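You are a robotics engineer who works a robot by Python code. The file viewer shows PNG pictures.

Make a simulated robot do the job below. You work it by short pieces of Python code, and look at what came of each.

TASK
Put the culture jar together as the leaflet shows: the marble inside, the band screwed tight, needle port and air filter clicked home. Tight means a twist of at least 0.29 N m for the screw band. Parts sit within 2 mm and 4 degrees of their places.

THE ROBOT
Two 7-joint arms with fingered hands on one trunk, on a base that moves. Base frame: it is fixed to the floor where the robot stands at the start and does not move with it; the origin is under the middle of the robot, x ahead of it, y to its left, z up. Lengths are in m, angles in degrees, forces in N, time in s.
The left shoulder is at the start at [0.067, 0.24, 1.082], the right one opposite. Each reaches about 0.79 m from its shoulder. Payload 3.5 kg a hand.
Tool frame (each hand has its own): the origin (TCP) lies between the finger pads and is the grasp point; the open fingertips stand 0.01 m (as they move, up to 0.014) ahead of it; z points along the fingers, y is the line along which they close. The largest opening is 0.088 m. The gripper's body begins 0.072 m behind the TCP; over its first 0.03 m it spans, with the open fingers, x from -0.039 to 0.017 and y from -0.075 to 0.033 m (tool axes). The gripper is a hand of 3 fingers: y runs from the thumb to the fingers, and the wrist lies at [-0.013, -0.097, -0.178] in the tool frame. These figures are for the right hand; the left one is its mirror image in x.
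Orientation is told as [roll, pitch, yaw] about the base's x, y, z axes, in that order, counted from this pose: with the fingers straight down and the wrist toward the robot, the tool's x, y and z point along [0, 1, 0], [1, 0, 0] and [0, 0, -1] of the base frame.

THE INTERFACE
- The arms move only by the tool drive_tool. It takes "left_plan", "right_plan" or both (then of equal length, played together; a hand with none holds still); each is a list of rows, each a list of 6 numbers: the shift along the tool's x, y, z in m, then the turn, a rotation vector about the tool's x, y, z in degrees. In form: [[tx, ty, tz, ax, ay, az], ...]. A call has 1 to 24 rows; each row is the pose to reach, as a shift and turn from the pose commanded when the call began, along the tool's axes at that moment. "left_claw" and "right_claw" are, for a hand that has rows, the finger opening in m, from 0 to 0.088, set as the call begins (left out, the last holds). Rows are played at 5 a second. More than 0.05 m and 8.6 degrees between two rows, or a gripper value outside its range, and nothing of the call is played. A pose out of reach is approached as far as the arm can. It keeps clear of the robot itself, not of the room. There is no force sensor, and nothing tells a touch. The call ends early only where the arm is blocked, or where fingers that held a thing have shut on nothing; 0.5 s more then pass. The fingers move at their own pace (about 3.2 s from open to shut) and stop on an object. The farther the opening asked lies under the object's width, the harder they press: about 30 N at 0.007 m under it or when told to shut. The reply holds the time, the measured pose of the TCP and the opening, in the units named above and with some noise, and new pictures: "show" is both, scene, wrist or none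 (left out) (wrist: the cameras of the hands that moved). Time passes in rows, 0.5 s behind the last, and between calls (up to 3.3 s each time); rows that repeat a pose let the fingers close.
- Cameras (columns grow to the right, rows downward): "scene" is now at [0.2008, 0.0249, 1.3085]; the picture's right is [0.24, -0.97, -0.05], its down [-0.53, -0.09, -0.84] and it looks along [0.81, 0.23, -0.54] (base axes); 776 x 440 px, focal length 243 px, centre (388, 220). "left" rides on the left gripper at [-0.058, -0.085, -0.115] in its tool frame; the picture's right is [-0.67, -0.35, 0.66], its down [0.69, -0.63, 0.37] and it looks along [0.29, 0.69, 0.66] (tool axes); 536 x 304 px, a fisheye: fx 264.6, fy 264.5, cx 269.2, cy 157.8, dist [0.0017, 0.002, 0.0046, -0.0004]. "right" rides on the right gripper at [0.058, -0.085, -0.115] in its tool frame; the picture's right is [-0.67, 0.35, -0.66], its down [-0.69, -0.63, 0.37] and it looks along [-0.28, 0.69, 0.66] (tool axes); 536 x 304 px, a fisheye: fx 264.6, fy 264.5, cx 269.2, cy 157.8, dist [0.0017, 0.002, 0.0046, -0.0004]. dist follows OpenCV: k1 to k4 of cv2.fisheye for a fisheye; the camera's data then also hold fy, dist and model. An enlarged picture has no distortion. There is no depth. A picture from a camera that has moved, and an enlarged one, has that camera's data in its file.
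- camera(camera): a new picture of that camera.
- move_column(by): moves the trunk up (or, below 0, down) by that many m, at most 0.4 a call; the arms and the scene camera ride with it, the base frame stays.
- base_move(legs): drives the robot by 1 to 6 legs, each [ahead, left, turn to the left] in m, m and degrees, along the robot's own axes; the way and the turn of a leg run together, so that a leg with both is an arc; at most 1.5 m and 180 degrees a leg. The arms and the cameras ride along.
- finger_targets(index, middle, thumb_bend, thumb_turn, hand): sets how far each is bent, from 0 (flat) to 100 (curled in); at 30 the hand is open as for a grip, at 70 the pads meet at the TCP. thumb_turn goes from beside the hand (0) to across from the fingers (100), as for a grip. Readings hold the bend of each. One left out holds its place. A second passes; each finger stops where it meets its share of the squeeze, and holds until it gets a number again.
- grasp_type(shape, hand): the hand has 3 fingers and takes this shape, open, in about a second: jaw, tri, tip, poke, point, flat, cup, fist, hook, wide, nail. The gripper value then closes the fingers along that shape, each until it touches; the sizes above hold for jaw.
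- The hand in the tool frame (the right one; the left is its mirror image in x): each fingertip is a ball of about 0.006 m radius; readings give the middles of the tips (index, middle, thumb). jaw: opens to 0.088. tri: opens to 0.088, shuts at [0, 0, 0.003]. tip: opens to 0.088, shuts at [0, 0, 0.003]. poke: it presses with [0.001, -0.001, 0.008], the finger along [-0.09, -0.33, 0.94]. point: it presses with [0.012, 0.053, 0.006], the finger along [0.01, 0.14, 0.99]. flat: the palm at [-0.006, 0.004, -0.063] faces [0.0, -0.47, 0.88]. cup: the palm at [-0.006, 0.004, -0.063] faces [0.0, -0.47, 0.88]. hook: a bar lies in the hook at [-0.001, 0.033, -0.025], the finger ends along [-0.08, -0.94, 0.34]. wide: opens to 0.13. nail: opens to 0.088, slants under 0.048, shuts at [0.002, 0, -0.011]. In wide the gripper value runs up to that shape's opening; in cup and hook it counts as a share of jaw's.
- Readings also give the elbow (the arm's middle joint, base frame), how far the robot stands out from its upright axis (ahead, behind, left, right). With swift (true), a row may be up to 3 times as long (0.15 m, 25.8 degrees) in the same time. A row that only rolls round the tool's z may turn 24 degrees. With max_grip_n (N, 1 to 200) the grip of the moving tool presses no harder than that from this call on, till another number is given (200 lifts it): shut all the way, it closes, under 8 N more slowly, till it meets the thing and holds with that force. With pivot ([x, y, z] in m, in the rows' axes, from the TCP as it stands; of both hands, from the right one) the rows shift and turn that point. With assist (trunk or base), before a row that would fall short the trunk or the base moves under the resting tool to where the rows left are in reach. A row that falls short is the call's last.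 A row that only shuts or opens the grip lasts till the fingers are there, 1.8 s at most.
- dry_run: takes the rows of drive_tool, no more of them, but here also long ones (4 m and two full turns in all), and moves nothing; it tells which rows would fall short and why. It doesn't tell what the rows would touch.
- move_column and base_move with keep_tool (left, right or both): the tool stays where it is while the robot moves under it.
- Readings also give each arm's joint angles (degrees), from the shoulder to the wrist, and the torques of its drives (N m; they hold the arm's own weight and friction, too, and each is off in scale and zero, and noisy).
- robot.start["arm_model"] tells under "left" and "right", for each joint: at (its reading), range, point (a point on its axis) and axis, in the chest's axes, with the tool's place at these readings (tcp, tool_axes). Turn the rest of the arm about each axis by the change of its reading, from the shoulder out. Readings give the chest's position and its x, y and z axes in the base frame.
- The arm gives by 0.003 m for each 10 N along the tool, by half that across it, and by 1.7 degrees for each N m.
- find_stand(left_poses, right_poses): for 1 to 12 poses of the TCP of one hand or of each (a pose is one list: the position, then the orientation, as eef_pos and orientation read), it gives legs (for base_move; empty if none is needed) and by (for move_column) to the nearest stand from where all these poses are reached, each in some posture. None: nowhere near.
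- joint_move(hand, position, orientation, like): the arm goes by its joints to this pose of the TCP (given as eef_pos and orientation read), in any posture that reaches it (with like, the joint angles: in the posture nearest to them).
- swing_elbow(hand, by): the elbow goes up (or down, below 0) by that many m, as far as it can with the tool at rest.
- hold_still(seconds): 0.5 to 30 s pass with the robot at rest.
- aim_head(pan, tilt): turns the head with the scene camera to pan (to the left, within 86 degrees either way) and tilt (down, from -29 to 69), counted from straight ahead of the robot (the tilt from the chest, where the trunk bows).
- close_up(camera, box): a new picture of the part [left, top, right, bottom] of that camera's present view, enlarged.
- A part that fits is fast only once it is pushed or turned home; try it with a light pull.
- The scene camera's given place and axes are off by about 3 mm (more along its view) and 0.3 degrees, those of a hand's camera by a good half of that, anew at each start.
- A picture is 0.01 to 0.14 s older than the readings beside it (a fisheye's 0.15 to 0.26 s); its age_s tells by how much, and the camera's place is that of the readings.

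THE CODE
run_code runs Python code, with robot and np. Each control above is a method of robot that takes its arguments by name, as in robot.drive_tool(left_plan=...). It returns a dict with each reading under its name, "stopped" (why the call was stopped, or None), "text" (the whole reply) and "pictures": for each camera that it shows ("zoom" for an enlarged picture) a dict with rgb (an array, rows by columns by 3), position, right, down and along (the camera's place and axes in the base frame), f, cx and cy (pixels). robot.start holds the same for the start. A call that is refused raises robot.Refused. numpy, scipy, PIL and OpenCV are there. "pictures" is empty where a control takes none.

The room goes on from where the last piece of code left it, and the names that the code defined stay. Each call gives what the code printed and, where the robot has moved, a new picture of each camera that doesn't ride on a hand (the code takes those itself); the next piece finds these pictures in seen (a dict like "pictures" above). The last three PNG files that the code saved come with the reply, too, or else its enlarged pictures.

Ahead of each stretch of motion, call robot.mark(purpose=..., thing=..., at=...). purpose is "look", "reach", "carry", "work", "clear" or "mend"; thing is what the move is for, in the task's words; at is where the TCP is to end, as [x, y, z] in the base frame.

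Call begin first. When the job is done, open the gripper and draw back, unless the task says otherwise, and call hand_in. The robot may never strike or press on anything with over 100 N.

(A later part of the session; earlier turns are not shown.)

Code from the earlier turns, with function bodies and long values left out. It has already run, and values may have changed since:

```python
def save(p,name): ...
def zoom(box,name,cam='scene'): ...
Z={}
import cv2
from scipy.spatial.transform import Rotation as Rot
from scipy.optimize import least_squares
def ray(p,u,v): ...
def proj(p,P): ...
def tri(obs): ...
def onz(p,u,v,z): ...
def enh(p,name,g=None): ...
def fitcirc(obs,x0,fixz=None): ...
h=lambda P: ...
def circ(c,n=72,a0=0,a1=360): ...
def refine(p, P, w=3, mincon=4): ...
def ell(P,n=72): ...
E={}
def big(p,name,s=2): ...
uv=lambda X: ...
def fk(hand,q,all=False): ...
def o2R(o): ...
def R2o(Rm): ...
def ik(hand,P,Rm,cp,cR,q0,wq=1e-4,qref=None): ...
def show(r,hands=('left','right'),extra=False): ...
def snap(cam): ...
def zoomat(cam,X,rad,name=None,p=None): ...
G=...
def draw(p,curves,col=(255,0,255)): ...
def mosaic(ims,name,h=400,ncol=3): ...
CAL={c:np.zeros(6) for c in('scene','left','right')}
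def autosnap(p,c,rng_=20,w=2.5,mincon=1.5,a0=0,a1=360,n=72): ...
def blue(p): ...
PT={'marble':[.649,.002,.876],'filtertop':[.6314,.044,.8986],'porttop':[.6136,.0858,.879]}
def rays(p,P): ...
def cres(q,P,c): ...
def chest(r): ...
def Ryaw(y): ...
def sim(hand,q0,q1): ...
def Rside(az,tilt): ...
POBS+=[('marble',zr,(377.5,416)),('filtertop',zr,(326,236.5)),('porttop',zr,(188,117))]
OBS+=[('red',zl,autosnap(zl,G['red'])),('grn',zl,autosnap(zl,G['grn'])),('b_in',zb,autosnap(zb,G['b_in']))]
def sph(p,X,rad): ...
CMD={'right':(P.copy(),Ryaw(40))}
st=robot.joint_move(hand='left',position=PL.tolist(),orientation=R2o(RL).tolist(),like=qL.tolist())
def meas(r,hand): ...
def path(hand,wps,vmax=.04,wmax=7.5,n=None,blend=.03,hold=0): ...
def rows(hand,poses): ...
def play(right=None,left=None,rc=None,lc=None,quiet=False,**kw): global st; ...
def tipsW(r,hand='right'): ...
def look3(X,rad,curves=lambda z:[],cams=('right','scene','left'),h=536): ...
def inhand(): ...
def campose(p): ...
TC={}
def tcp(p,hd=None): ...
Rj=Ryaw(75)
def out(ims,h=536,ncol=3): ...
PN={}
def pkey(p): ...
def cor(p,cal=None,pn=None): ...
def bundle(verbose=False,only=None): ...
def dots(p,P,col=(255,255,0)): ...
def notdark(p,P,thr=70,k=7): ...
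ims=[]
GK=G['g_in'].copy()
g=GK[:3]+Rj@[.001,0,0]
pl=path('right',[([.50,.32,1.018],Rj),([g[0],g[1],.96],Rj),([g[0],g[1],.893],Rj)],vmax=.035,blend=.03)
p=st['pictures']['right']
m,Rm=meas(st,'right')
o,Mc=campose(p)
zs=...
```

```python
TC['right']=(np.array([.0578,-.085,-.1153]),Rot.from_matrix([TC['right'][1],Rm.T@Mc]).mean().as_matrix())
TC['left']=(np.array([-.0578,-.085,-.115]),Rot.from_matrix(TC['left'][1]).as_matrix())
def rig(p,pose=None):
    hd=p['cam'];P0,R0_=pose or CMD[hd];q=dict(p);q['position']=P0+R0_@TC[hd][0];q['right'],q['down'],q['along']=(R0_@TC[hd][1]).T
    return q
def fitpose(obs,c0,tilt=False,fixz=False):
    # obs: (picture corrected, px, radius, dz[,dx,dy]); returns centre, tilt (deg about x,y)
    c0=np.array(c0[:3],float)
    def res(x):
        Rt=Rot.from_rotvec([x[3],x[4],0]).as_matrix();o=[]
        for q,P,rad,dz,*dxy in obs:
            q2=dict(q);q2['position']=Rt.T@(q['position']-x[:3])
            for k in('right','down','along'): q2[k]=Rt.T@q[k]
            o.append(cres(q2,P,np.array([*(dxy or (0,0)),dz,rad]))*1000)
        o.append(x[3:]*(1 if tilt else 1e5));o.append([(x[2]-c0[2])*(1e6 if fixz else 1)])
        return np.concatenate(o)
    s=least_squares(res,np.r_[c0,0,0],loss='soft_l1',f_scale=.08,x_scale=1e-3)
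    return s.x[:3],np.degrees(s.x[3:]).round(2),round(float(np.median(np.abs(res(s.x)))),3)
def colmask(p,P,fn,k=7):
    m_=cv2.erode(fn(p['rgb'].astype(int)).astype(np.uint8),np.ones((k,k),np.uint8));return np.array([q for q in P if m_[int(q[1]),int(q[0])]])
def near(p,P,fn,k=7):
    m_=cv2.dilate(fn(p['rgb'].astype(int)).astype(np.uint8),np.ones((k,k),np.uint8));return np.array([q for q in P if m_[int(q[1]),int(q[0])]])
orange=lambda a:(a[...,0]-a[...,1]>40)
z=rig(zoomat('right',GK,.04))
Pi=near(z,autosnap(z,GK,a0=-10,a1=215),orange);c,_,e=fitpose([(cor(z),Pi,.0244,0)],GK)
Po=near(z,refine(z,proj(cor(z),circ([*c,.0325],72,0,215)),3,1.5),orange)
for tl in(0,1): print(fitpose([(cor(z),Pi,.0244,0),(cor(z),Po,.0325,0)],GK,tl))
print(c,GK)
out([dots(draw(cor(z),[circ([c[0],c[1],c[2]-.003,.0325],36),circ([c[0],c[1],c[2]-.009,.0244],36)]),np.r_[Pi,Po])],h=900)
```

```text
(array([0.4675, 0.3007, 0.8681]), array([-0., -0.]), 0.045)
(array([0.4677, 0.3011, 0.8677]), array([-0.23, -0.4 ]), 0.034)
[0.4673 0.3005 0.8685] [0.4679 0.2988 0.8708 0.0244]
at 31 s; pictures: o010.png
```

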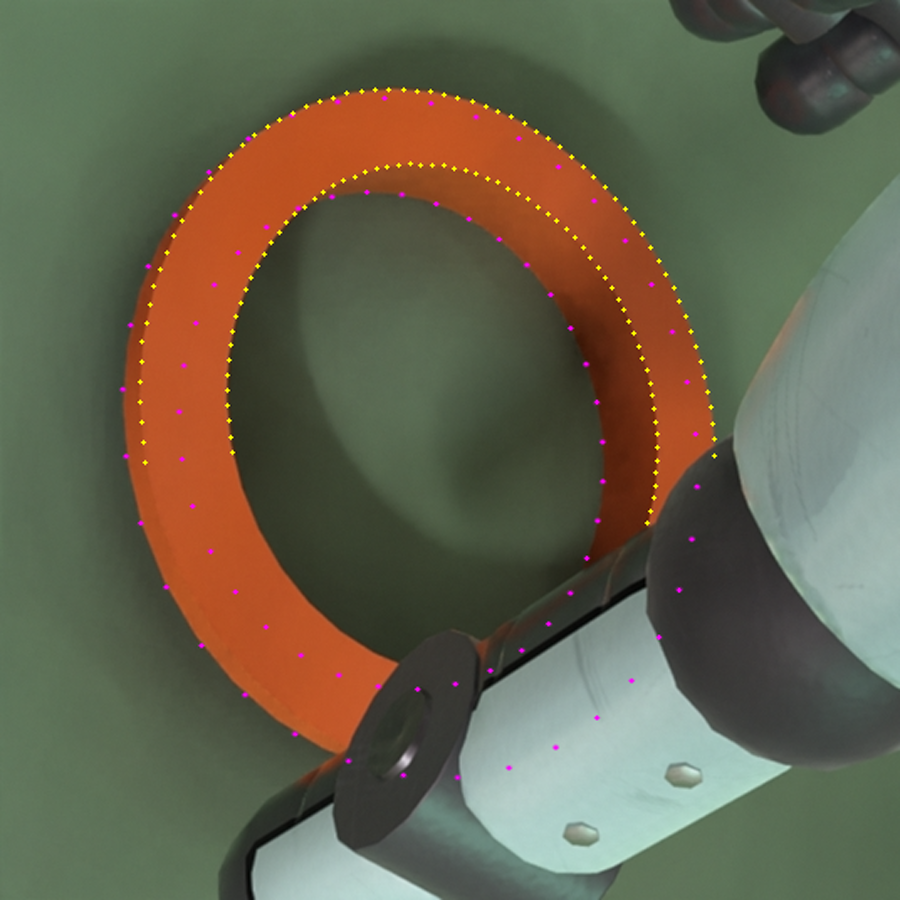

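```python
OBS+=[('g_in',z,Pi),('g_out',z,Po)]+[('g_out',p,P) for p,P in E['g_out']]
bundle()
c,_,e=fitpose([(cor(z,pn={}),Pi,.0244,0),(cor(z,pn={}),Po,.0325,0)],GK);print(c)
g=c+Rj@[.001,0,0]
assert np.linalg.norm(c[:2]-[.4668,.3001])<.002
play(right=path('right',[([g[0],g[1],.8705],Rj)],n=4))
play(right=[CMD['right']],rc=.05,max_grip_n=7)
zs=look3(GK[:3],.055,cams=('right','scene'),h=700)
```

```text
rim r 62 0.08 | rim s 68 0.10 | rim l 63 0.08 | g_in r 70 0.04 | g_out r 67 0.05 | g_out s 65 0.05 | g_out l 67 0.06 | g_out r 52 0.08
scene [-0.44 -0.15  1.08] [ 0.27  0.02 -0.02]
left [-0.64 -0.2  -0.05] [ 0.06 -0.04 -0.06]
right [ 0.21  0.83 -1.74] [0.11 0.02 0.01]
b_in [0.7578 0.2481 0.8792 0.0279] [0.93 0.71 0.83 0.06]
g_in [0.4677 0.2989 0.8704 0.0244] [0.69 0.57 0.76 0.05]
g_out [0.4678 0.2989 0.8702 0.0325] [0.7  0.58 0.77 0.07]
grn [0.7917 0.1298 0.8698 0.0057] [1.   0.78 0.87 0.05]
red [0.8059 0.1516 0.8698 0.0085] [1.02 0.78 0.88 0.05]
rim [0.5938 0.38   0.9836 0.0326] [0.73 0.58 0.66 0.06]
filtertop [0.6301 0.0451 0.9023] [0.88 0.73 0.89]
marble [0.6477 0.0032 0.8803] [0.98 0.78 1.02]
porttop [0.612  0.0866 0.8835] [0.84 0.7  0.9 ]
[0.4675 0.3001 0.8686]
t 32.3 stopped None
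right [0.4661, 0.3001, 0.8718] [0.2, -0.3, 74.9] w 0.0812 bend [32.0, 33.0, 33.0, 98.0]
   q [25.9, 27.8, -49.6, 110.6, 51.5, -76.1, 32.0] tau [6.91, 1.8, 4.5, 2.76, -0.05, -0.02, -0.06] el [0.4086, -0.0808, 1.0181]
   tips [[0.0051, 0.0478, 0.0034], [-0.0096, 0.0467, 0.0026], [0.0, -0.0478, 0.0022]]
   err mm [-0.4152 -0.216   1.3   ] deg [ 0.34  0.12 -0.1 ]
t 33.6 stopped None
right [0.4664, 0.3, 0.8716] [0.2, -0.3, 74.8] w 0.0584 bend [43.0, 42.0, 45.0, 99.0]
   q [25.9, 27.8, -49.5, 110.6, 51.5, -76.1, 32.0] tau [7.4, 1.24, 4.29, 3.08, 0.08, -0.13, 0.03] el [0.4086, -0.0808, 1.0181]
   tips [[0.0046, 0.0361, 0.0026], [-0.0098, 0.037, 0.0024], [-0.0001, -0.0357, 0.002]]
   err mm [-0.1152 -0.316   1.1   ] deg [ 0.34  0.11 -0.2 ]
at 34 s; pictures: scene, o011.png
```

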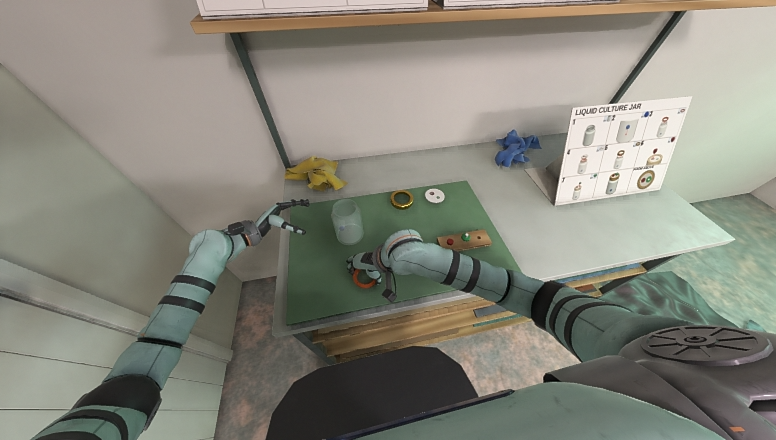

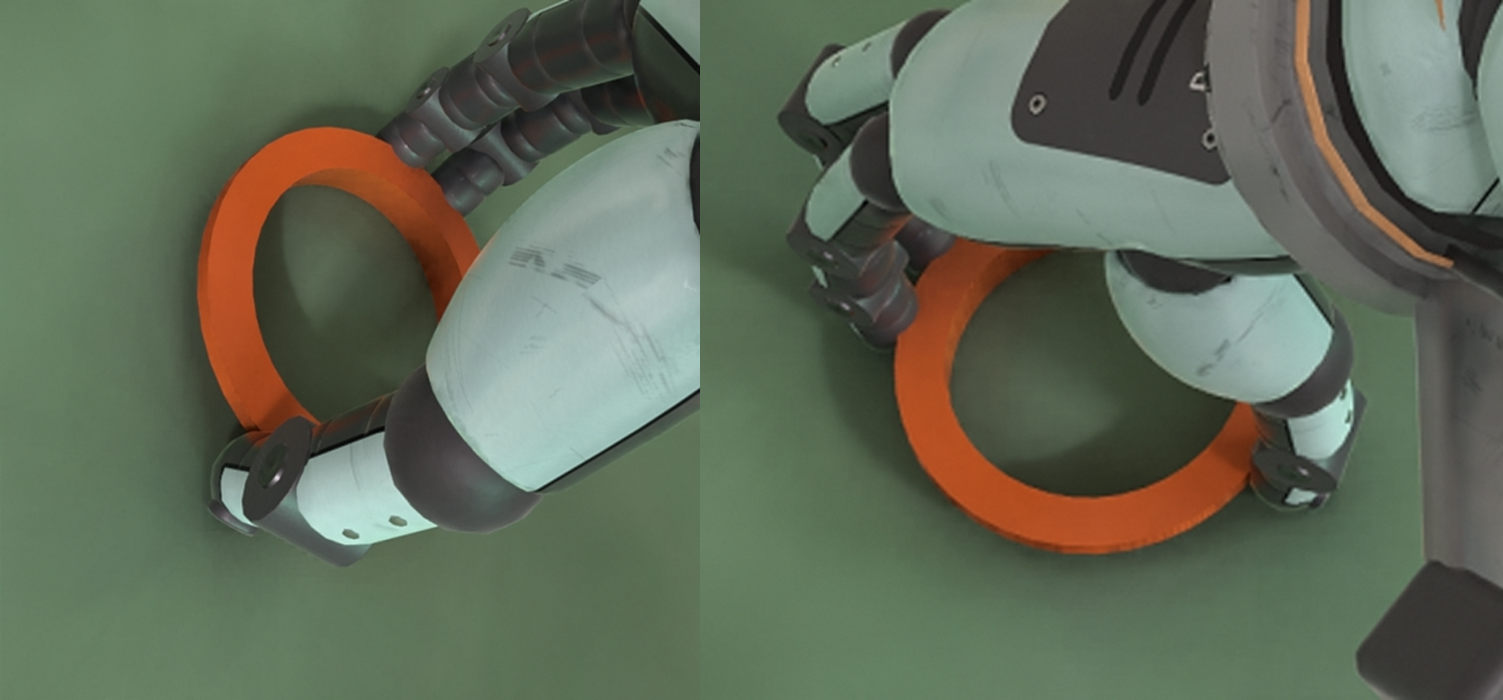

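```python
J=G['rim'][:2].copy();ZR=G['rim'][2]
def gasket_in_hand(guess):
    z=rig(zoomat('right',guess,.04));c0=[*guess[:3],.0244]
    Pi=near(z,autosnap(z,c0,a0=15,a1=230),orange);c,_,e=fitpose([(cor(z),Pi,.0244,0)],c0)
    Po=near(z,refine(z,proj(cor(z),circ([*c,.0325],72,20,225)),3,1.5),orange)
    r=fitpose([(cor(z),Pi,.0244,0),(cor(z),Po,.0325,0)],c0,True)
    print('fit',r,'in tool',CMD['right'][1].T@(r[0]-CMD['right'][0]))
    return r,z,np.r_[Pi,Po]
r,z,_=gasket_in_hand(GK)
off=CMD['right'][0]-r[0];g=np.r_[J,0]+off
robot.mark(purpose='carry',thing='gasket',at=[float(g[0]),float(g[1]),0.988])
c=CMD['right'][0]
pl=path('right',[([c[0],c[1],.96],Rj),([c[0]+.02,c[1]+.013,1.025],Rj),([g[0],g[1],1.03],Rj),([g[0],g[1],1.003],Rj)],vmax=.028,blend=.02)
print(np.array([p for p,_ in pl])[-9:])
play(right=pl)
```

```text
fit (array([0.4698, 0.3022, 0.8684]), array([-0.05,  0.05]), 0.026) in tool [-0.0026  0.0027  0.0021]
[[0.4775 0.3074 0.9956]
 [0.4868 0.3135 1.0181]
 [0.5054 0.3251 1.0259]
 [0.5281 0.3392 1.027 ]
 [0.5509 0.3534 1.0281]
 [0.5736 0.3676 1.0292]
 [0.5884 0.3768 1.0218]
 [0.5905 0.3781 1.0084]
 [0.5905 0.3781 1.003 ]]
t 36.9 stopped None
right [0.5905, 0.3779, 1.0042] [0.0, 0.1, 75.0] w 0.0583 bend [43.0, 42.0, 45.0, 99.0]
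   q [52.3, 21.4, -38.3, 88.7, 74.5, -87.5, 27.5] tau [12.32, 1.39, 5.63, 2.69, 0.01, 0.32, 0.0] el [0.4915, 0.0167, 1.1017]
   tips [[0.0046, 0.0361, 0.0026], [-0.0098, 0.037, 0.0024], [-0.0001, -0.0357, 0.002]]
   err mm [-0.0169 -0.2045  1.2   ] deg [-0.1   0.03  0.  ]
at 37 s; pictures: scene, 160_zoom.png
```

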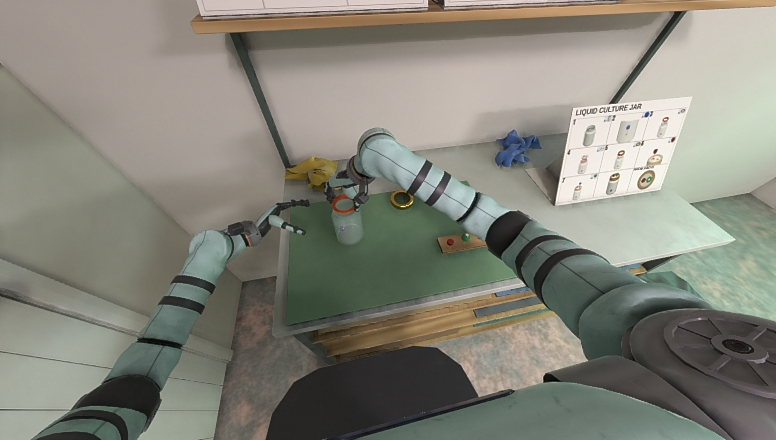

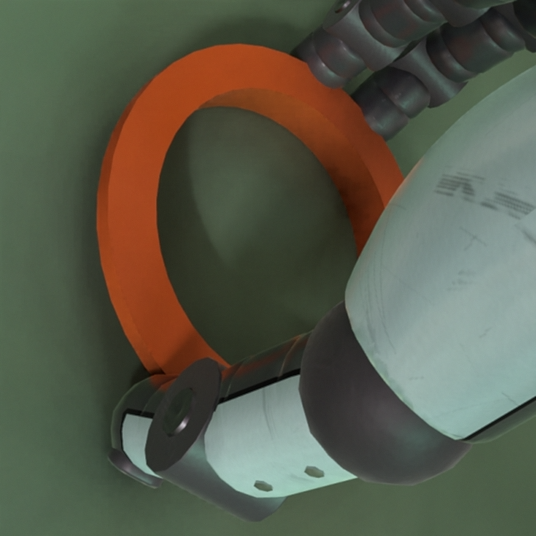

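```python
r,z,Pg=gasket_in_hand(CMD['right'][0]-off)
gc=r[0]
zs=look3([*J,.99],.045,lambda z:[circ(G['rim'],24),circ([*gc,.0325],24)])
out([zs['left']['rgb']],h=1000)
```

```text
fit (array([0.5942, 0.3804, 1.0004]), array([ 0.2 , -0.15]), 0.041) in tool [-0.003   0.0032  0.0026]
at 37 s; pictures: o012.png, o013.png
```

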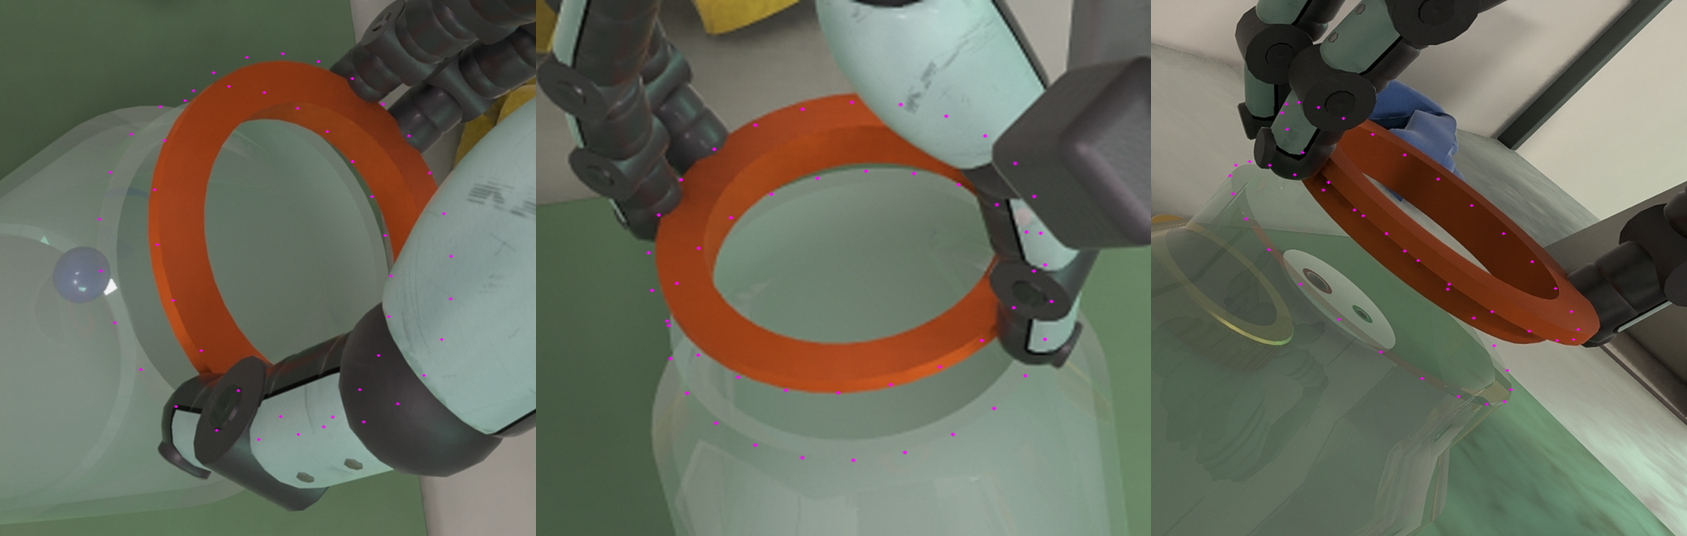

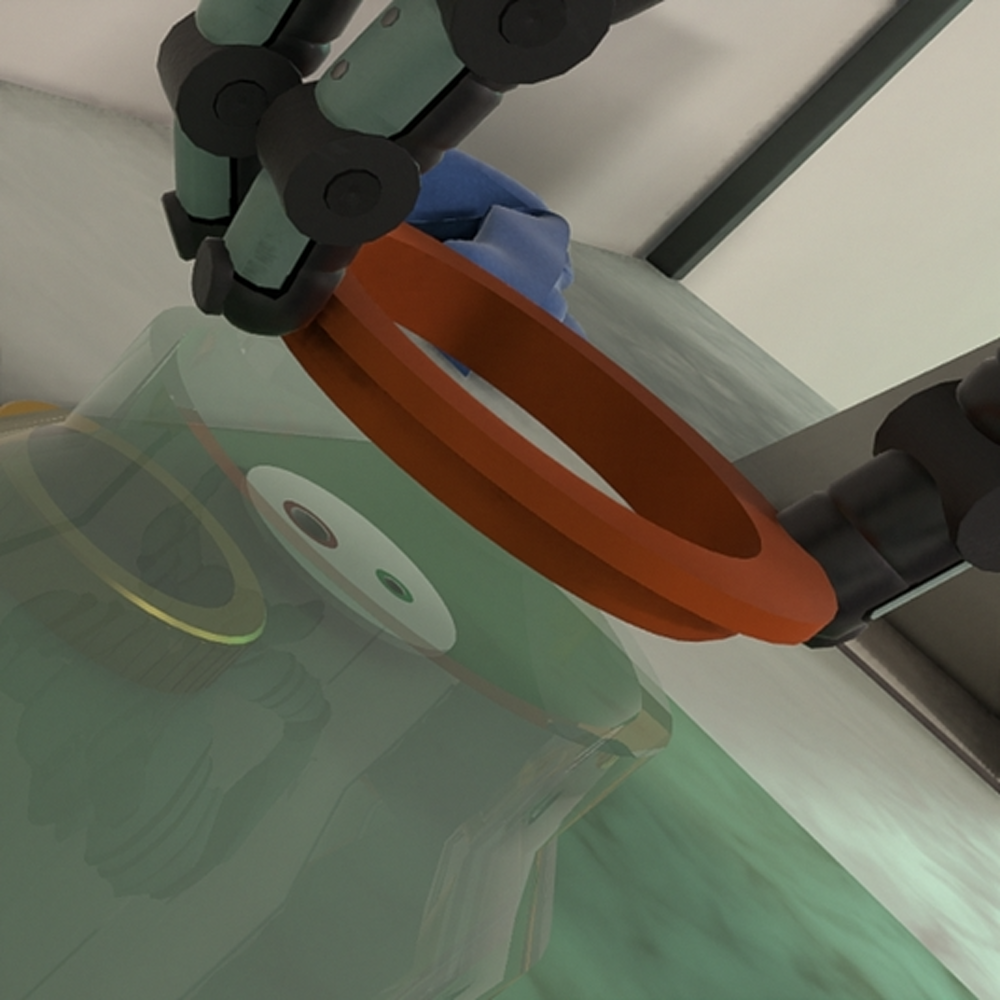

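```python
def relfit(views,c0,tilt=True,pic=True,extra=[]):
    cams=list(views);c0=np.array(c0[:3],float);Q={k:cor(views[k][0],pn={}) for k in cams}
    def shifted(x,i): q=dict(Q[cams[i]]);q['position']=q['position']+x[5+3*i:8+3*i];return q
    def res(x):
        Rt=Rot.from_rotvec([x[3],x[4],0]).as_matrix();o=[]
        for i,k in enumerate(cams):
            q=shifted(x,i)
            for P,c in views[k][1]:
                if len(P): o.append(cres(q,P,np.array(c))*1000)
            q2=dict(q);q2['position']=Rt.T@(q['position']-x[:3])
            for kk in('right','down','along'): q2[kk]=Rt.T@q[kk]
            for P,rad,dz,*dxy in views[k][2]:
                if len(P): o.append(cres(q2,P,np.array([*(dxy or (0,0)),dz,rad]))*1000)
        o.append(x[3:5]*(1 if tilt else 1e5));o.append(np.repeat(x[5:],36)*1000*.04)
        return np.concatenate(o)
    s=least_squares(res,np.r_[c0,0,0,np.zeros(3*len(cams))],loss='soft_l1',f_scale=.1,x_scale=1e-3);x=s.x
    print('obj',x[:3],'tilt',np.degrees(x[3:5]).round(2),'med',np.median(np.abs(res(x)[:-2-108*len(cams)])).round(3),'shifts',{k:(x[5+3*i:8+3*i]*1000).round(1) for i,k in enumerate(cams)})
    if pic:
        Rt=Rot.from_rotvec([x[3],x[4],0]).as_matrix();ims=[]
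        for i,k in enumerate(cams):
            cs=[circ(c,24) for P,c in views[k][1]]+[x[:3]+circ([*(dxy or (0,0)),dz,rad],24)@Rt.T for P,rad,dz,*dxy in views[k][2]+[(0,*e) for e in extra]]
            a=draw(shifted(x,i),cs)
            for e in views[k][1]+views[k][2]: a=dots(a,e[0])
            ims.append(a)
        out(ims)
    return x
ARC={'right':((110,200),(15,230),(20,225)),'scene':((125,260),(20,250),(110,245)),'left':((40,250),(-130,30),(100,250))}
def gviews(gc):
    vs={}
    for cam in ARC:
        z=zoomat(cam,[*J,.99],.043)
        if cam=='right': z=rig(z)
        a,b,c_=ARC[cam]
        Pr=autosnap(z,G['rim'],12,3,.8,*a)
        Pi=near(z,autosnap(z,[*gc,.0244],18,3,1.5,*b),orange);c,_,e=fitpose([(cor(z),Pi,.0244,0)],gc)
        Po=near(z,autosnap(z,[*c,.0325],3,3,1.0,*c_),orange)
        vs[cam]=(z,[(Pr,G['rim'])],[(Pi,.0244,0),(Po,.0325,0)])
    return vs
vs=gviews(gc+[0,0,.001]);x=relfit(vs,gc,extra=[(.0285,-.009)]);print('offset mm',(x[:3]-G['rim'][:3])*1000)
```

```text
obj [0.5927 0.3776 1.0049] tilt [0.11 0.66] med 0.109 shifts {'right': array([-0.3, -1. ,  2.3]), 'scene': array([-2.2, -1.7,  2.4]), 'left': array([ 0.3, -0.2, -0.1])}
offset mm [-1.0964 -2.4577 21.3508]
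at 37 s; pictures: o014.png
```

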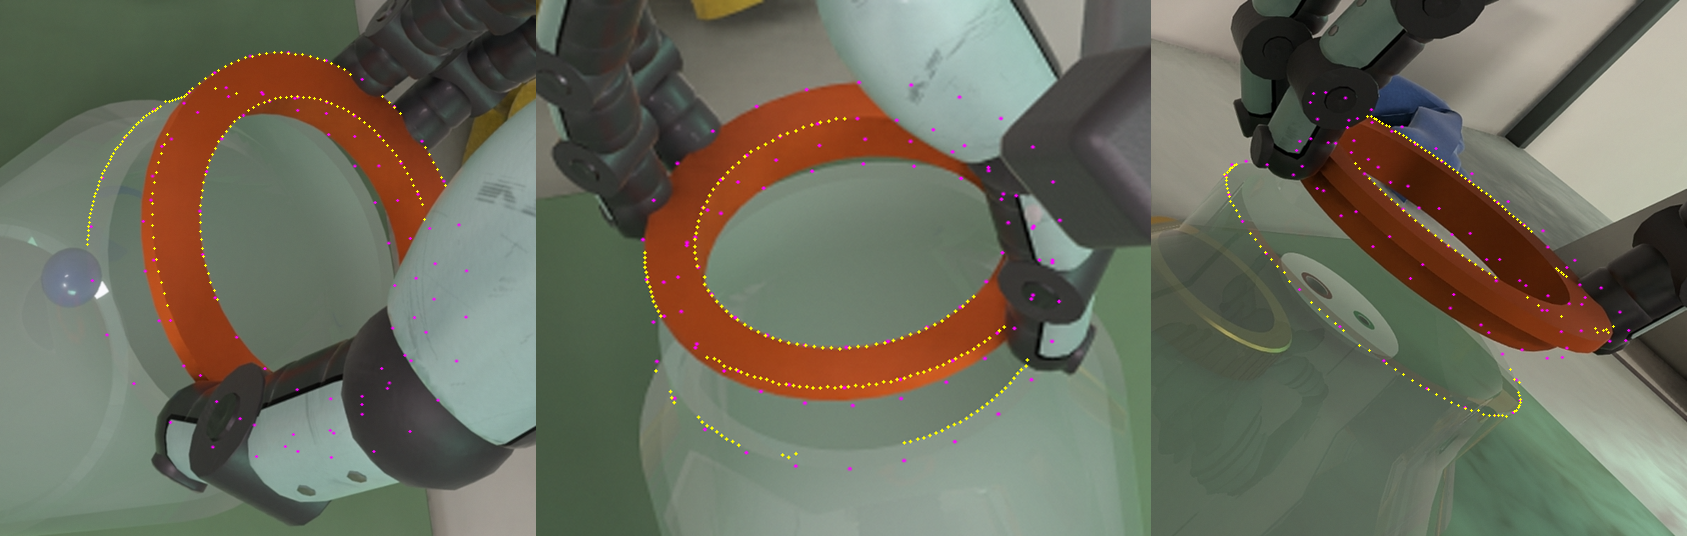

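```python
ob=[]
for cam,arc in(('right',(100,280)),('scene',(130,290))):
    z=Z['rim3'+cam][0];ob.append((cor(z),refine(z,proj(cor(z),circ([*G['rim'][:3],.0292],72,*arc)),4,.8)))
    o,d=rays(*ob[-1]);X=o+d*((ZR-o[2])/d[:,2:]);print('inner R',np.percentile(np.linalg.norm(X[:,:2]-J,axis=1),[20,50,80]))
RIN=np.r_[G['rim'][:3],.0290]
def shiftcam(z,s): q=cor(z,pn={});q['position']=q['position']+s;return q
def icp(pics,spec,x,n=2,w=2.5,extra=[],tilt=True):
    for it in range(n):
        vs={};Rt=Rot.from_rotvec([x[3],x[4],0]).as_matrix()
        for i,(cam,z) in enumerate(pics.items()):
            q=shiftcam(z,x[5+3*i:8+3*i]);ref,obj=spec[cam]
            vs[cam]=(z,[(refine(z,proj(q,circ(c,max(8,int((a[1]-a[0])/4)),*a)),w,.7),c) for c,a in ref],
               [(refine(z,proj(q,x[:3]+circ([*(dxy or (0,0)),dz,rad],max(8,int((a[1]-a[0])/4)),*a)@Rt.T),w,1.0),rad,dz,*dxy) for rad,dz,a,*dxy in obj])
        x=relfit(vs,x,tilt=tilt,pic=(it==n-1),extra=extra)
    return x
def tr(P,za,zb): P=np.array(P,float);return (P-[za['cx'],za['cy']])/za['f']*zb['f']+[zb['cx'],zb['cy']]
def sc(P): P=np.array(P,float);return (P-[536,0])/1.218+[135,0]
def lf(P): return np.array(P,float)-[1151,0]
pics={k:v[0] for k,v in vs.items()}
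k=.536
v2={'right':vs['right'],
 'scene':(pics['scene'],[(sc([(905,443),(960,423),(1000,395),(1025,367),(830,451),(760,437)]),RIN),(sc([(700,424),(740,447)]),G['rim'])],vs['scene'][2]),
 'left':(pics['left'],vs['left'][1],[(tr(k*np.array([(440,252),(520,310),(600,370),(700,462),(750,522),(762,545),(740,558),(690,545),(630,512),(520,435),(440,365),(395,323),(360,280)]),zs['left'],pics['left']),.0244,0),(tr(k*np.array([(405,224),(500,282),(600,358),(700,443),(780,520),(825,578),(836,605)]),zs['left'],pics['left']),.0325,0)])}
x=relfit(v2,gc,pic=False)
specG={'right':([(G['rim'],(115,215)),(RIN,(140,225))],[(.0244,0,(15,230)),(.0325,0,(20,200))]),
 'scene':([(G['rim'],(140,260)),(RIN,(145,260))],[(.0244,0,(20,260)),(.0325,0,(20,70)),(.0325,0,(105,245))]),
 'left':([(G['rim'],(50,290))],[(.0244,0,(-270,20)),(.0325,0,(-110,25)),(.0325,-.003,(205,225))])}
x=icp(pics,specG,x,extra=[(.0285,-.009)]);print('offset mm',(x[:3]-G['rim'][:3])*1000)
```

```text
inner R [0.029  0.029  0.0291]
inner R [0.0289 0.029  0.029 ]
obj [0.5935 0.3793 1.0035] tilt [-0.17  0.53] med 0.06 shifts {'right': array([0.1, 0.1, 1.6]), 'scene': array([-0.6,  0.5,  0. ]), 'left': array([-0.2,  0.8,  0.4])}
obj [0.5934 0.3791 1.0034] tilt [-0.3   0.57] med 0.053 shifts {'right': array([0.3, 0.3, 1. ]), 'scene': array([-0.9,  0.2,  0.3]), 'left': array([0.1, 0.2, 0.1])}
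obj [0.5934 0.3791 1.0034] tilt [-0.29  0.56] med 0.053 shifts {'right': array([0.4, 0.3, 0.9]), 'scene': array([-0.9,  0.2,  0.2]), 'left': array([0.2, 0.1, 0.1])}
offset mm [-0.3281 -0.9069 19.8422]
at 37 s; pictures: o015.png
```

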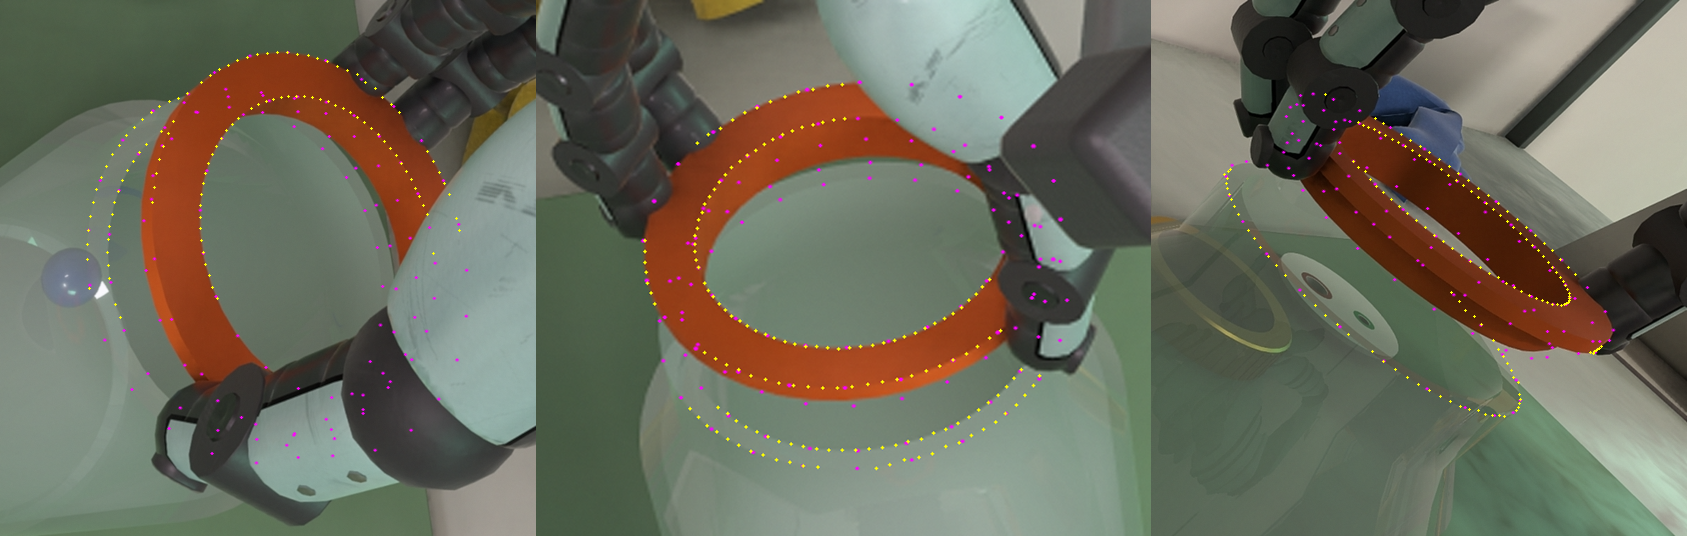

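```python
c=CMD['right'][0];d=G['rim'][:3]-x[:3]
t=c+[d[0],d[1],d[2]+.003]
play(right=path('right',[(c+[d[0],d[1],-.006],Rj),(t,Rj)],n=5,blend=0))
zs=look3([*J,.985],.045,lambda z:[circ([*J,ZR+.003,.0325],24)])
```

```text
t 38.1 stopped None
right [0.5905, 0.3791, 0.9894] [0.0, 0.0, 75.0] w 0.0578 bend [43.0, 42.0, 45.0, 99.0]
   q [50.9, 20.7, -38.9, 87.5, 72.5, -85.1, 25.6] tau [10.69, 1.45, 4.27, 2.15, 0.08, -0.08, -0.03] el [0.4845, 0.0158, 1.0943]
   tips [[0.0046, 0.0361, 0.0026], [-0.0098, 0.037, 0.0024], [-0.0001, -0.034, 0.0033]]
   err mm [-0.345   0.0886  3.2422] deg [0. 0. 0.]
at 38 s; pictures: scene, o016.png
```

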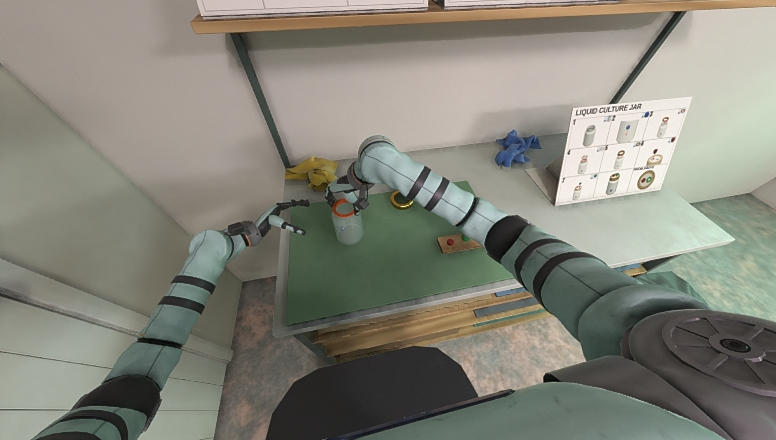

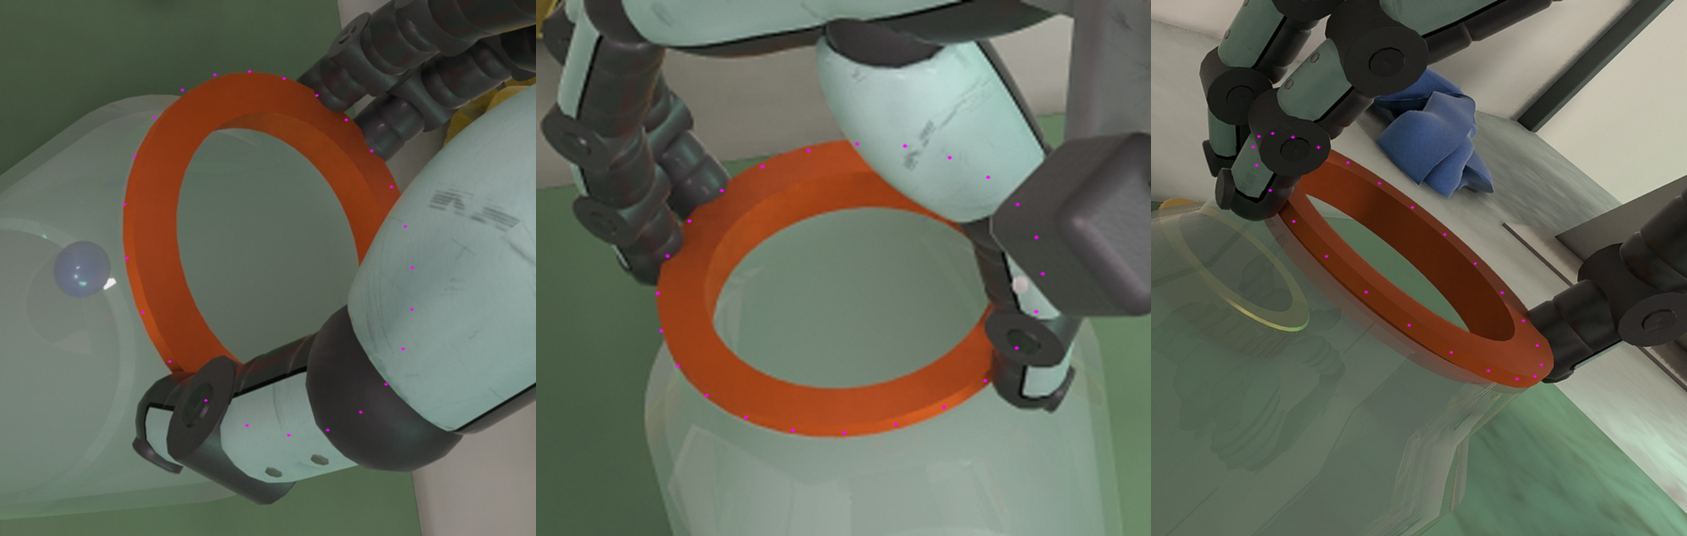

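```python
robot.mark(purpose='clear',thing='gasket',at=[float(t[0]),float(t[1]),1.02])
play(right=[CMD['right']],rc=.082)
LC=(G['red'][:3]+G['grn'][:3])/2;Rl=Ryaw(20);g=LC+Rl@[.0015,0,0]
robot.mark(purpose='reach',thing='lid',at=[float(g[0]),float(g[1]),0.871])
c=CMD['right'][0]
pl=path('right',[([c[0],c[1],1.035],Rj),([c[0]+.07,c[1]-.08,1.03],Ryaw(57)),([g[0],g[1],.95],Rl),([g[0],g[1],.893],Rl)],vmax=.035,blend=.025)
print(np.array([p for p,_ in pl])[:7]);print(robot.dry_run(right_plan=rows('right',pl))['text'])
play(right=pl)
```

```text
t 39.5 stopped None
right [0.591, 0.3787, 0.986] [0.0, 0.1, 75.0] w 0.0811 bend [32.0, 33.0, 34.0, 98.0]
   q [50.8, 20.7, -38.9, 87.4, 72.5, -85.1, 25.5] tau [13.11, 1.72, 5.78, 3.25, 0.13, 0.29, 0.0] el [0.4845, 0.0158, 1.0943]
   tips [[0.0045, 0.0472, 0.0028], [-0.0092, 0.0477, 0.0035], [0.0004, -0.0478, 0.002]]
   err mm [ 0.155  -0.3114 -0.1578] deg [-0.1   0.03  0.  ]
[[0.5908 0.379  0.9931]
 [0.5909 0.3789 1.0139]
 [0.5999 0.3687 1.0328]
 [0.6218 0.3437 1.0328]
 [0.6447 0.3175 1.0312]
 [0.6671 0.2919 1.0257]
 [0.6886 0.2673 1.0138]]
every row is in reach
right fingertips at the last pose, as now bent (base frame): [[0.841, 0.163, 0.89], [0.846, 0.15, 0.89], [0.753, 0.126, 0.891]]
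t 43.7 stopped None
right [0.7974, 0.1431, 0.8934] [0.1, 0.0, 20.1] w 0.0811 bend [32.0, 33.0, 34.0, 98.0]
   q [40.6, 34.8, -27.4, 67.3, 49.7, -67.2, 44.1] tau [13.09, 6.32, 5.62, 3.13, 0.05, 0.26, -0.05] el [0.4849, -0.0772, 1.085]
   tips [[0.0045, 0.0472, 0.0028], [-0.0092, 0.0477, 0.0035], [0.0004, -0.0478, 0.002]]
   err mm [-0.8862  0.9634  0.4   ] deg [0.09 0.03 0.1 ]
at 44 s; pictures: scene
```

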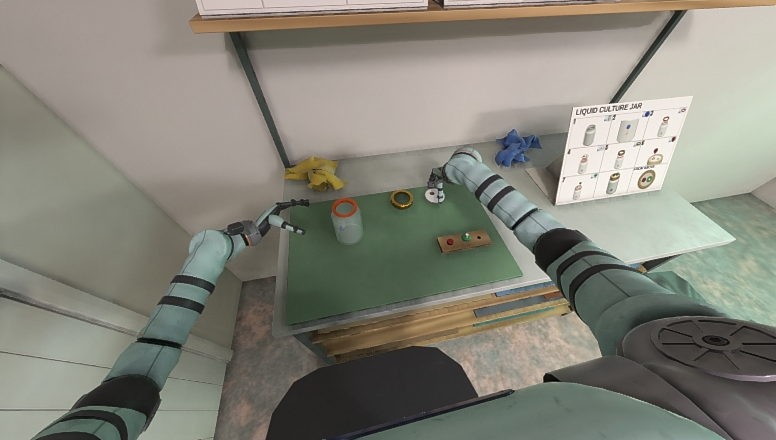

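```python
zs=look3([*J,.975],.055,lambda z:[circ([*J,ZR+.003,.0325],24),circ([*J,ZR+.003,.0244],24)],cams=('scene','left'),h=750)
GS=zs
def lid_in_hand(red,grn,pic=True):
    z=rig(zoomat('right',(red[:3]+grn[:3])/2,.04));q=cor(z,pn={});res=[];Ps=[]
    for c in(red,grn):
        P=autosnap(z,c,20);Ps.append(P);res.append(fitpose([(q,P,c[3],0)],c,fixz=True)[0])
    print(res,np.linalg.norm(res[0]-res[1]))
    if pic: out([dots(draw(q,[circ([*(res[0]+res[1])/2,.0325],36)]),np.vstack(Ps))],h=700)
    return res,z,Ps
res,z,Ps=lid_in_hand(G['red'],G['grn']);print(G['red'],G['grn'],np.linalg.norm((G['red']-G['grn'])[:3]))
```

```text
[array([0.8047, 0.1521, 0.8698]), array([0.7905, 0.1302, 0.8698])] 0.026089366830064
[0.8059 0.1516 0.8698 0.0085] [0.7917 0.1298 0.8698 0.0057] 0.02607367013978206
at 44 s; pictures: o017.png, o018.png
```

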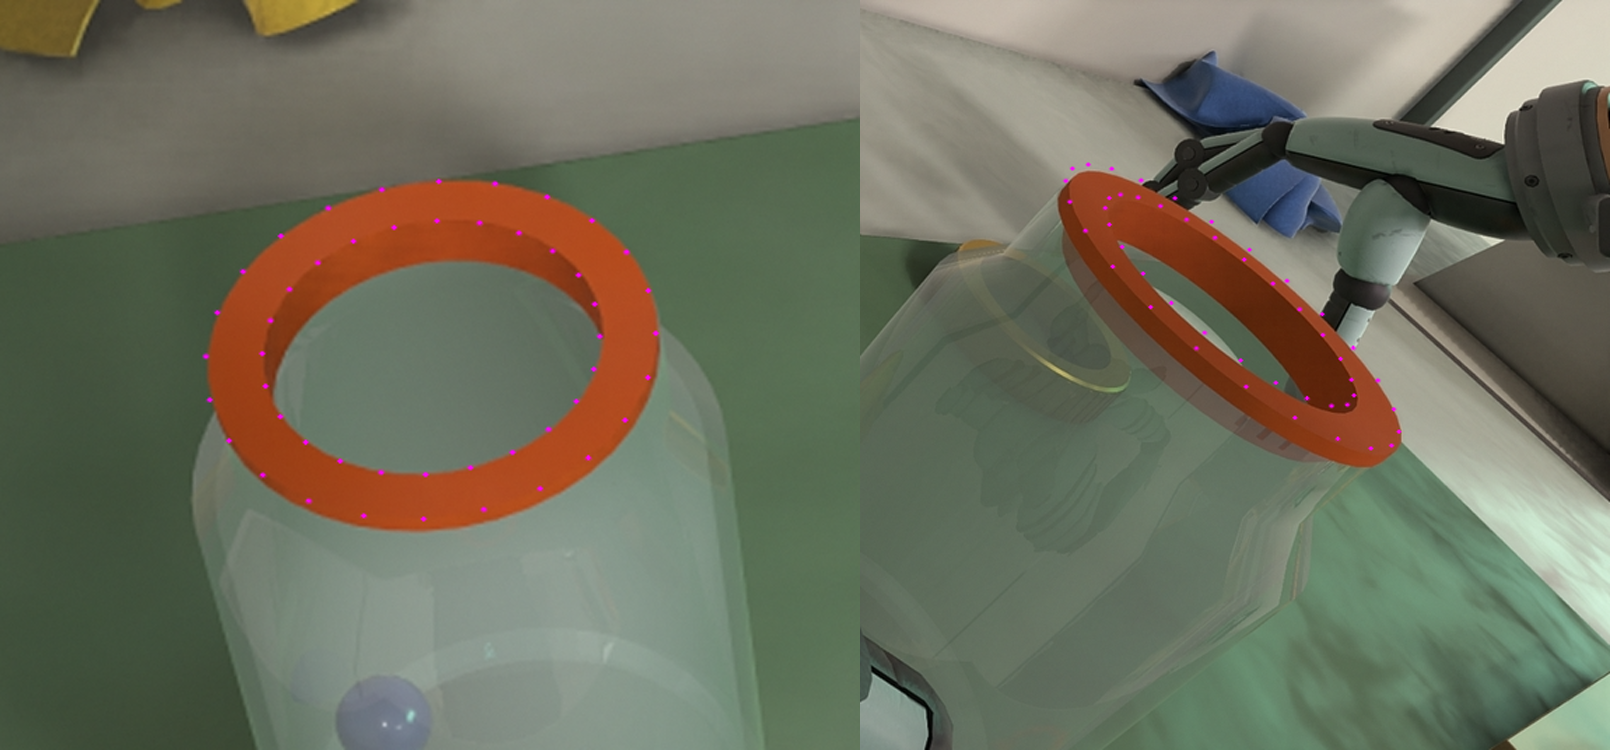

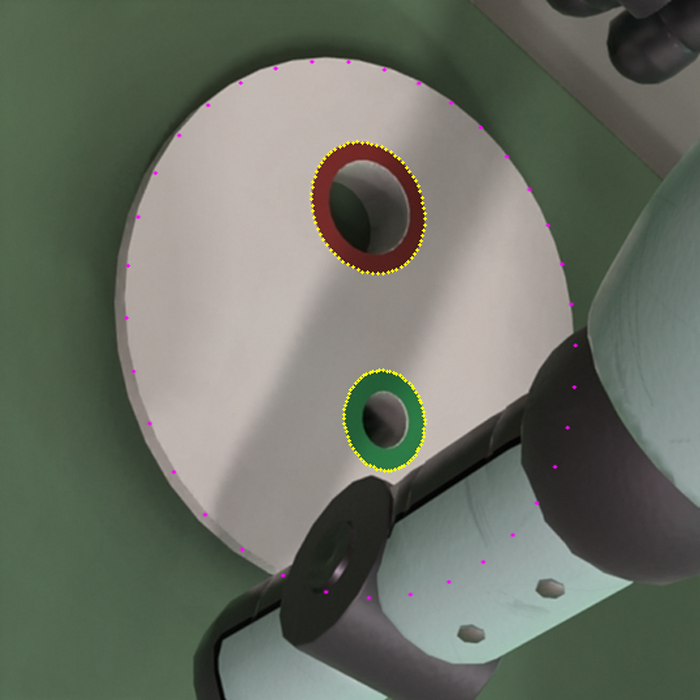

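```python
dR=(res[0]-res[1])/np.linalg.norm(res[0]-res[1]);LC=(res[0]+res[1])/2+.0005*dR
g=LC+Rl@[.0015,-.0007,0]
play(right=path('right',[([g[0],g[1],.8706],Rl)],n=4))
play(right=[CMD['right']],rc=.05,max_grip_n=7)
zs=look3(LC,.055,cams=('right','scene'),h=700)
res,z,Ps=lid_in_hand(G['red'],G['grn'],False)
```

```text
t 45.5 stopped None
right [0.797, 0.1433, 0.87] [0.0, -0.3, 20.0] w 0.0811 bend [32.0, 33.0, 34.0, 98.0]
   q [40.1, 33.4, -28.3, 64.1, 47.3, -62.9, 42.6] tau [10.42, 4.82, 3.73, 1.6, 0.1, -0.22, -0.03] el [0.473, -0.0727, 1.0825]
   tips [[0.0045, 0.0472, 0.0028], [-0.0092, 0.0477, 0.0035], [0.0004, -0.0478, 0.002]]
   err mm [ 0.2903  0.5754 -0.6   ] deg [ 0.1  -0.28 -0.  ]
t 46.8 stopped None
right [0.7971, 0.1429, 0.87] [0.0, -0.2, 20.0] w 0.0588 bend [42.0, 41.0, 45.0, 99.0]
   q [40.1, 33.4, -28.3, 64.0, 47.4, -62.9, 42.5] tau [11.07, 5.03, 4.26, 2.26, 0.2, -0.24, 0.01] el [0.473, -0.0727, 1.0825]
   tips [[0.0063, 0.0368, 0.0031], [-0.01, 0.0377, 0.0027], [0.0009, -0.0351, 0.0017]]
   err mm [ 0.3903  0.1754 -0.6   ] deg [ 0.07 -0.19 -0.  ]
[array([0.8056, 0.1518, 0.8698]), array([0.7913, 0.1301, 0.8698])] 0.025968976229945855
at 47 s; pictures: scene, o019.png
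```

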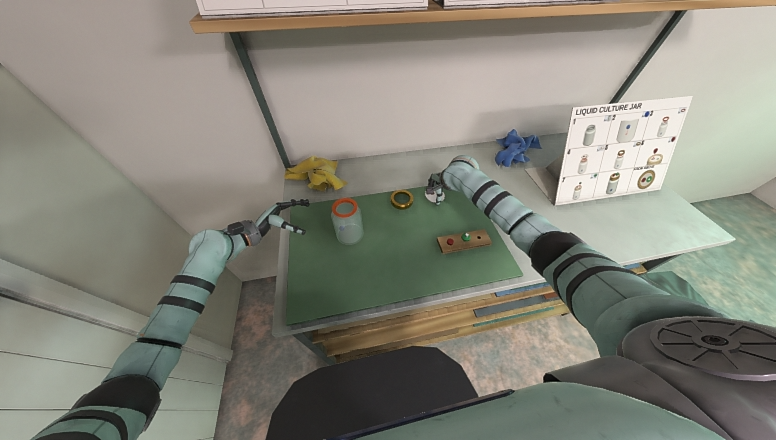

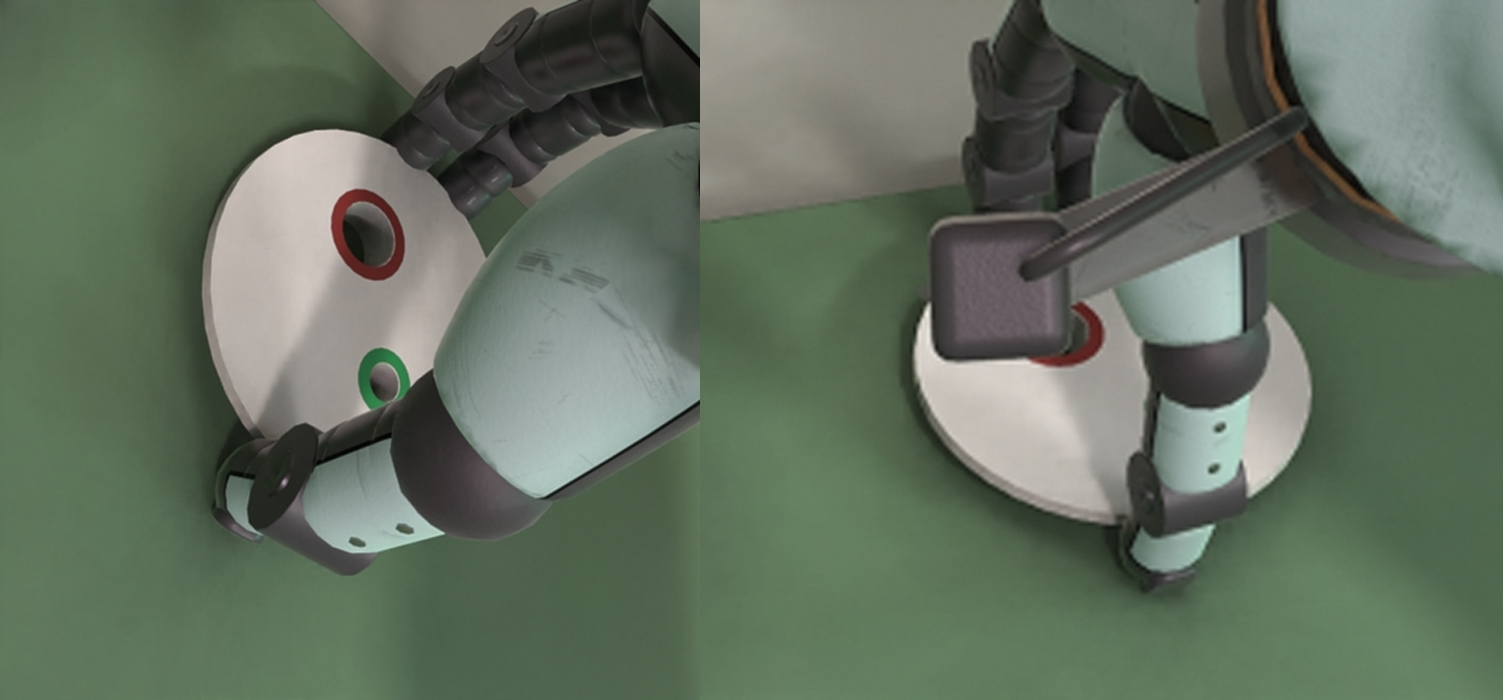

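```python
LC2=(res[0]+res[1])/2+.0005*dR;lt=Rl.T@(LC2-CMD['right'][0]);print(lt)
Rp=Ryaw(85);g=np.r_[J,0]-Rp@lt
robot.mark(purpose='carry',thing='lid',at=[float(g[0]),float(g[1]),0.99])
c=CMD['right'][0]
pl=path('right',[([c[0],c[1],.93],Rl),([g[0]+.07,g[1]-.08,1.03],Ryaw(65)),([g[0],g[1],1.03],Rp),([g[0],g[1],1.004],Rp)],vmax=.032,blend=.02)
print(np.array([p for p,_ in pl])[-8:])
play(right=pl)
```

```text
[-0.002   0.0014  0.0008]
[[0.6894 0.2668 1.0095]
 [0.671  0.288  1.023 ]
 [0.6516 0.3103 1.0299]
 [0.631  0.3338 1.03  ]
 [0.6105 0.3572 1.03  ]
 [0.5947 0.3752 1.0243]
 [0.5917 0.3787 1.0102]
 [0.5917 0.3787 1.004 ]]
t 50.9 stopped None
right [0.5924, 0.3781, 1.0041] [-0.1, -0.2, 84.9] w 0.0605 bend [42.0, 41.0, 45.0, 99.0]
   q [53.9, 22.0, -38.3, 84.9, 82.3, -85.7, 14.4] tau [12.99, 2.34, 5.72, 3.33, 0.25, 0.26, 0.05] el [0.4952, 0.0165, 1.1086]
   tips [[0.0038, 0.0367, 0.004], [-0.0092, 0.0367, 0.004], [0.0009, -0.0351, 0.0017]]
   err mm [ 0.703  -0.6349  0.1   ] deg [ 0.19 -0.12 -0.1 ]
at 51 s; pictures: scene
```

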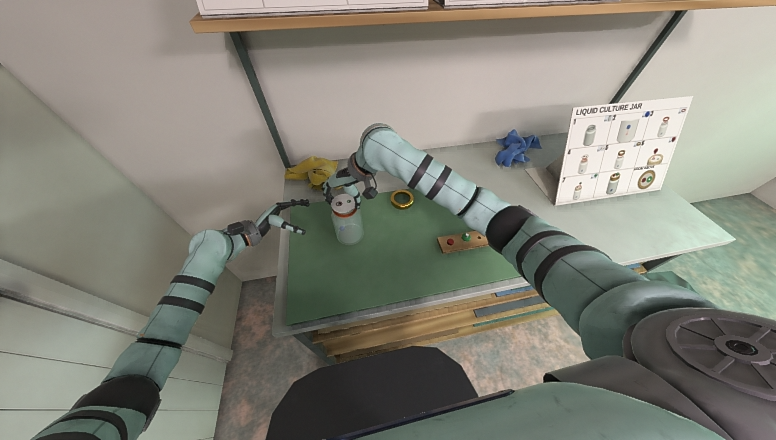

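```python
lc=CMD['right'][0]+Rp@lt;dR2=Rp@Rl.T@dR;rx,ry=.0125*dR2[:2];gx,gy=-.0135*dR2[:2]
GT=np.r_[J,ZR+.003,.0325];GI=np.r_[J,ZR+.003,.0244]
def three(X,rad):
    d={}
    for cam in('right','scene','left'):
        z=zoomat(cam,X,rad);d[cam]=rig(z) if cam=='right' else z
    return d
pics=three([*J,.993],.043)
out([draw(cor(z,pn={}),[circ(GT,24),circ([*lc,.0325],24),circ([lc[0]+rx,lc[1]+ry,lc[2],.0085],12)]) for z in pics.values()])
```

```text
at 51 s; pictures: o020.png
```

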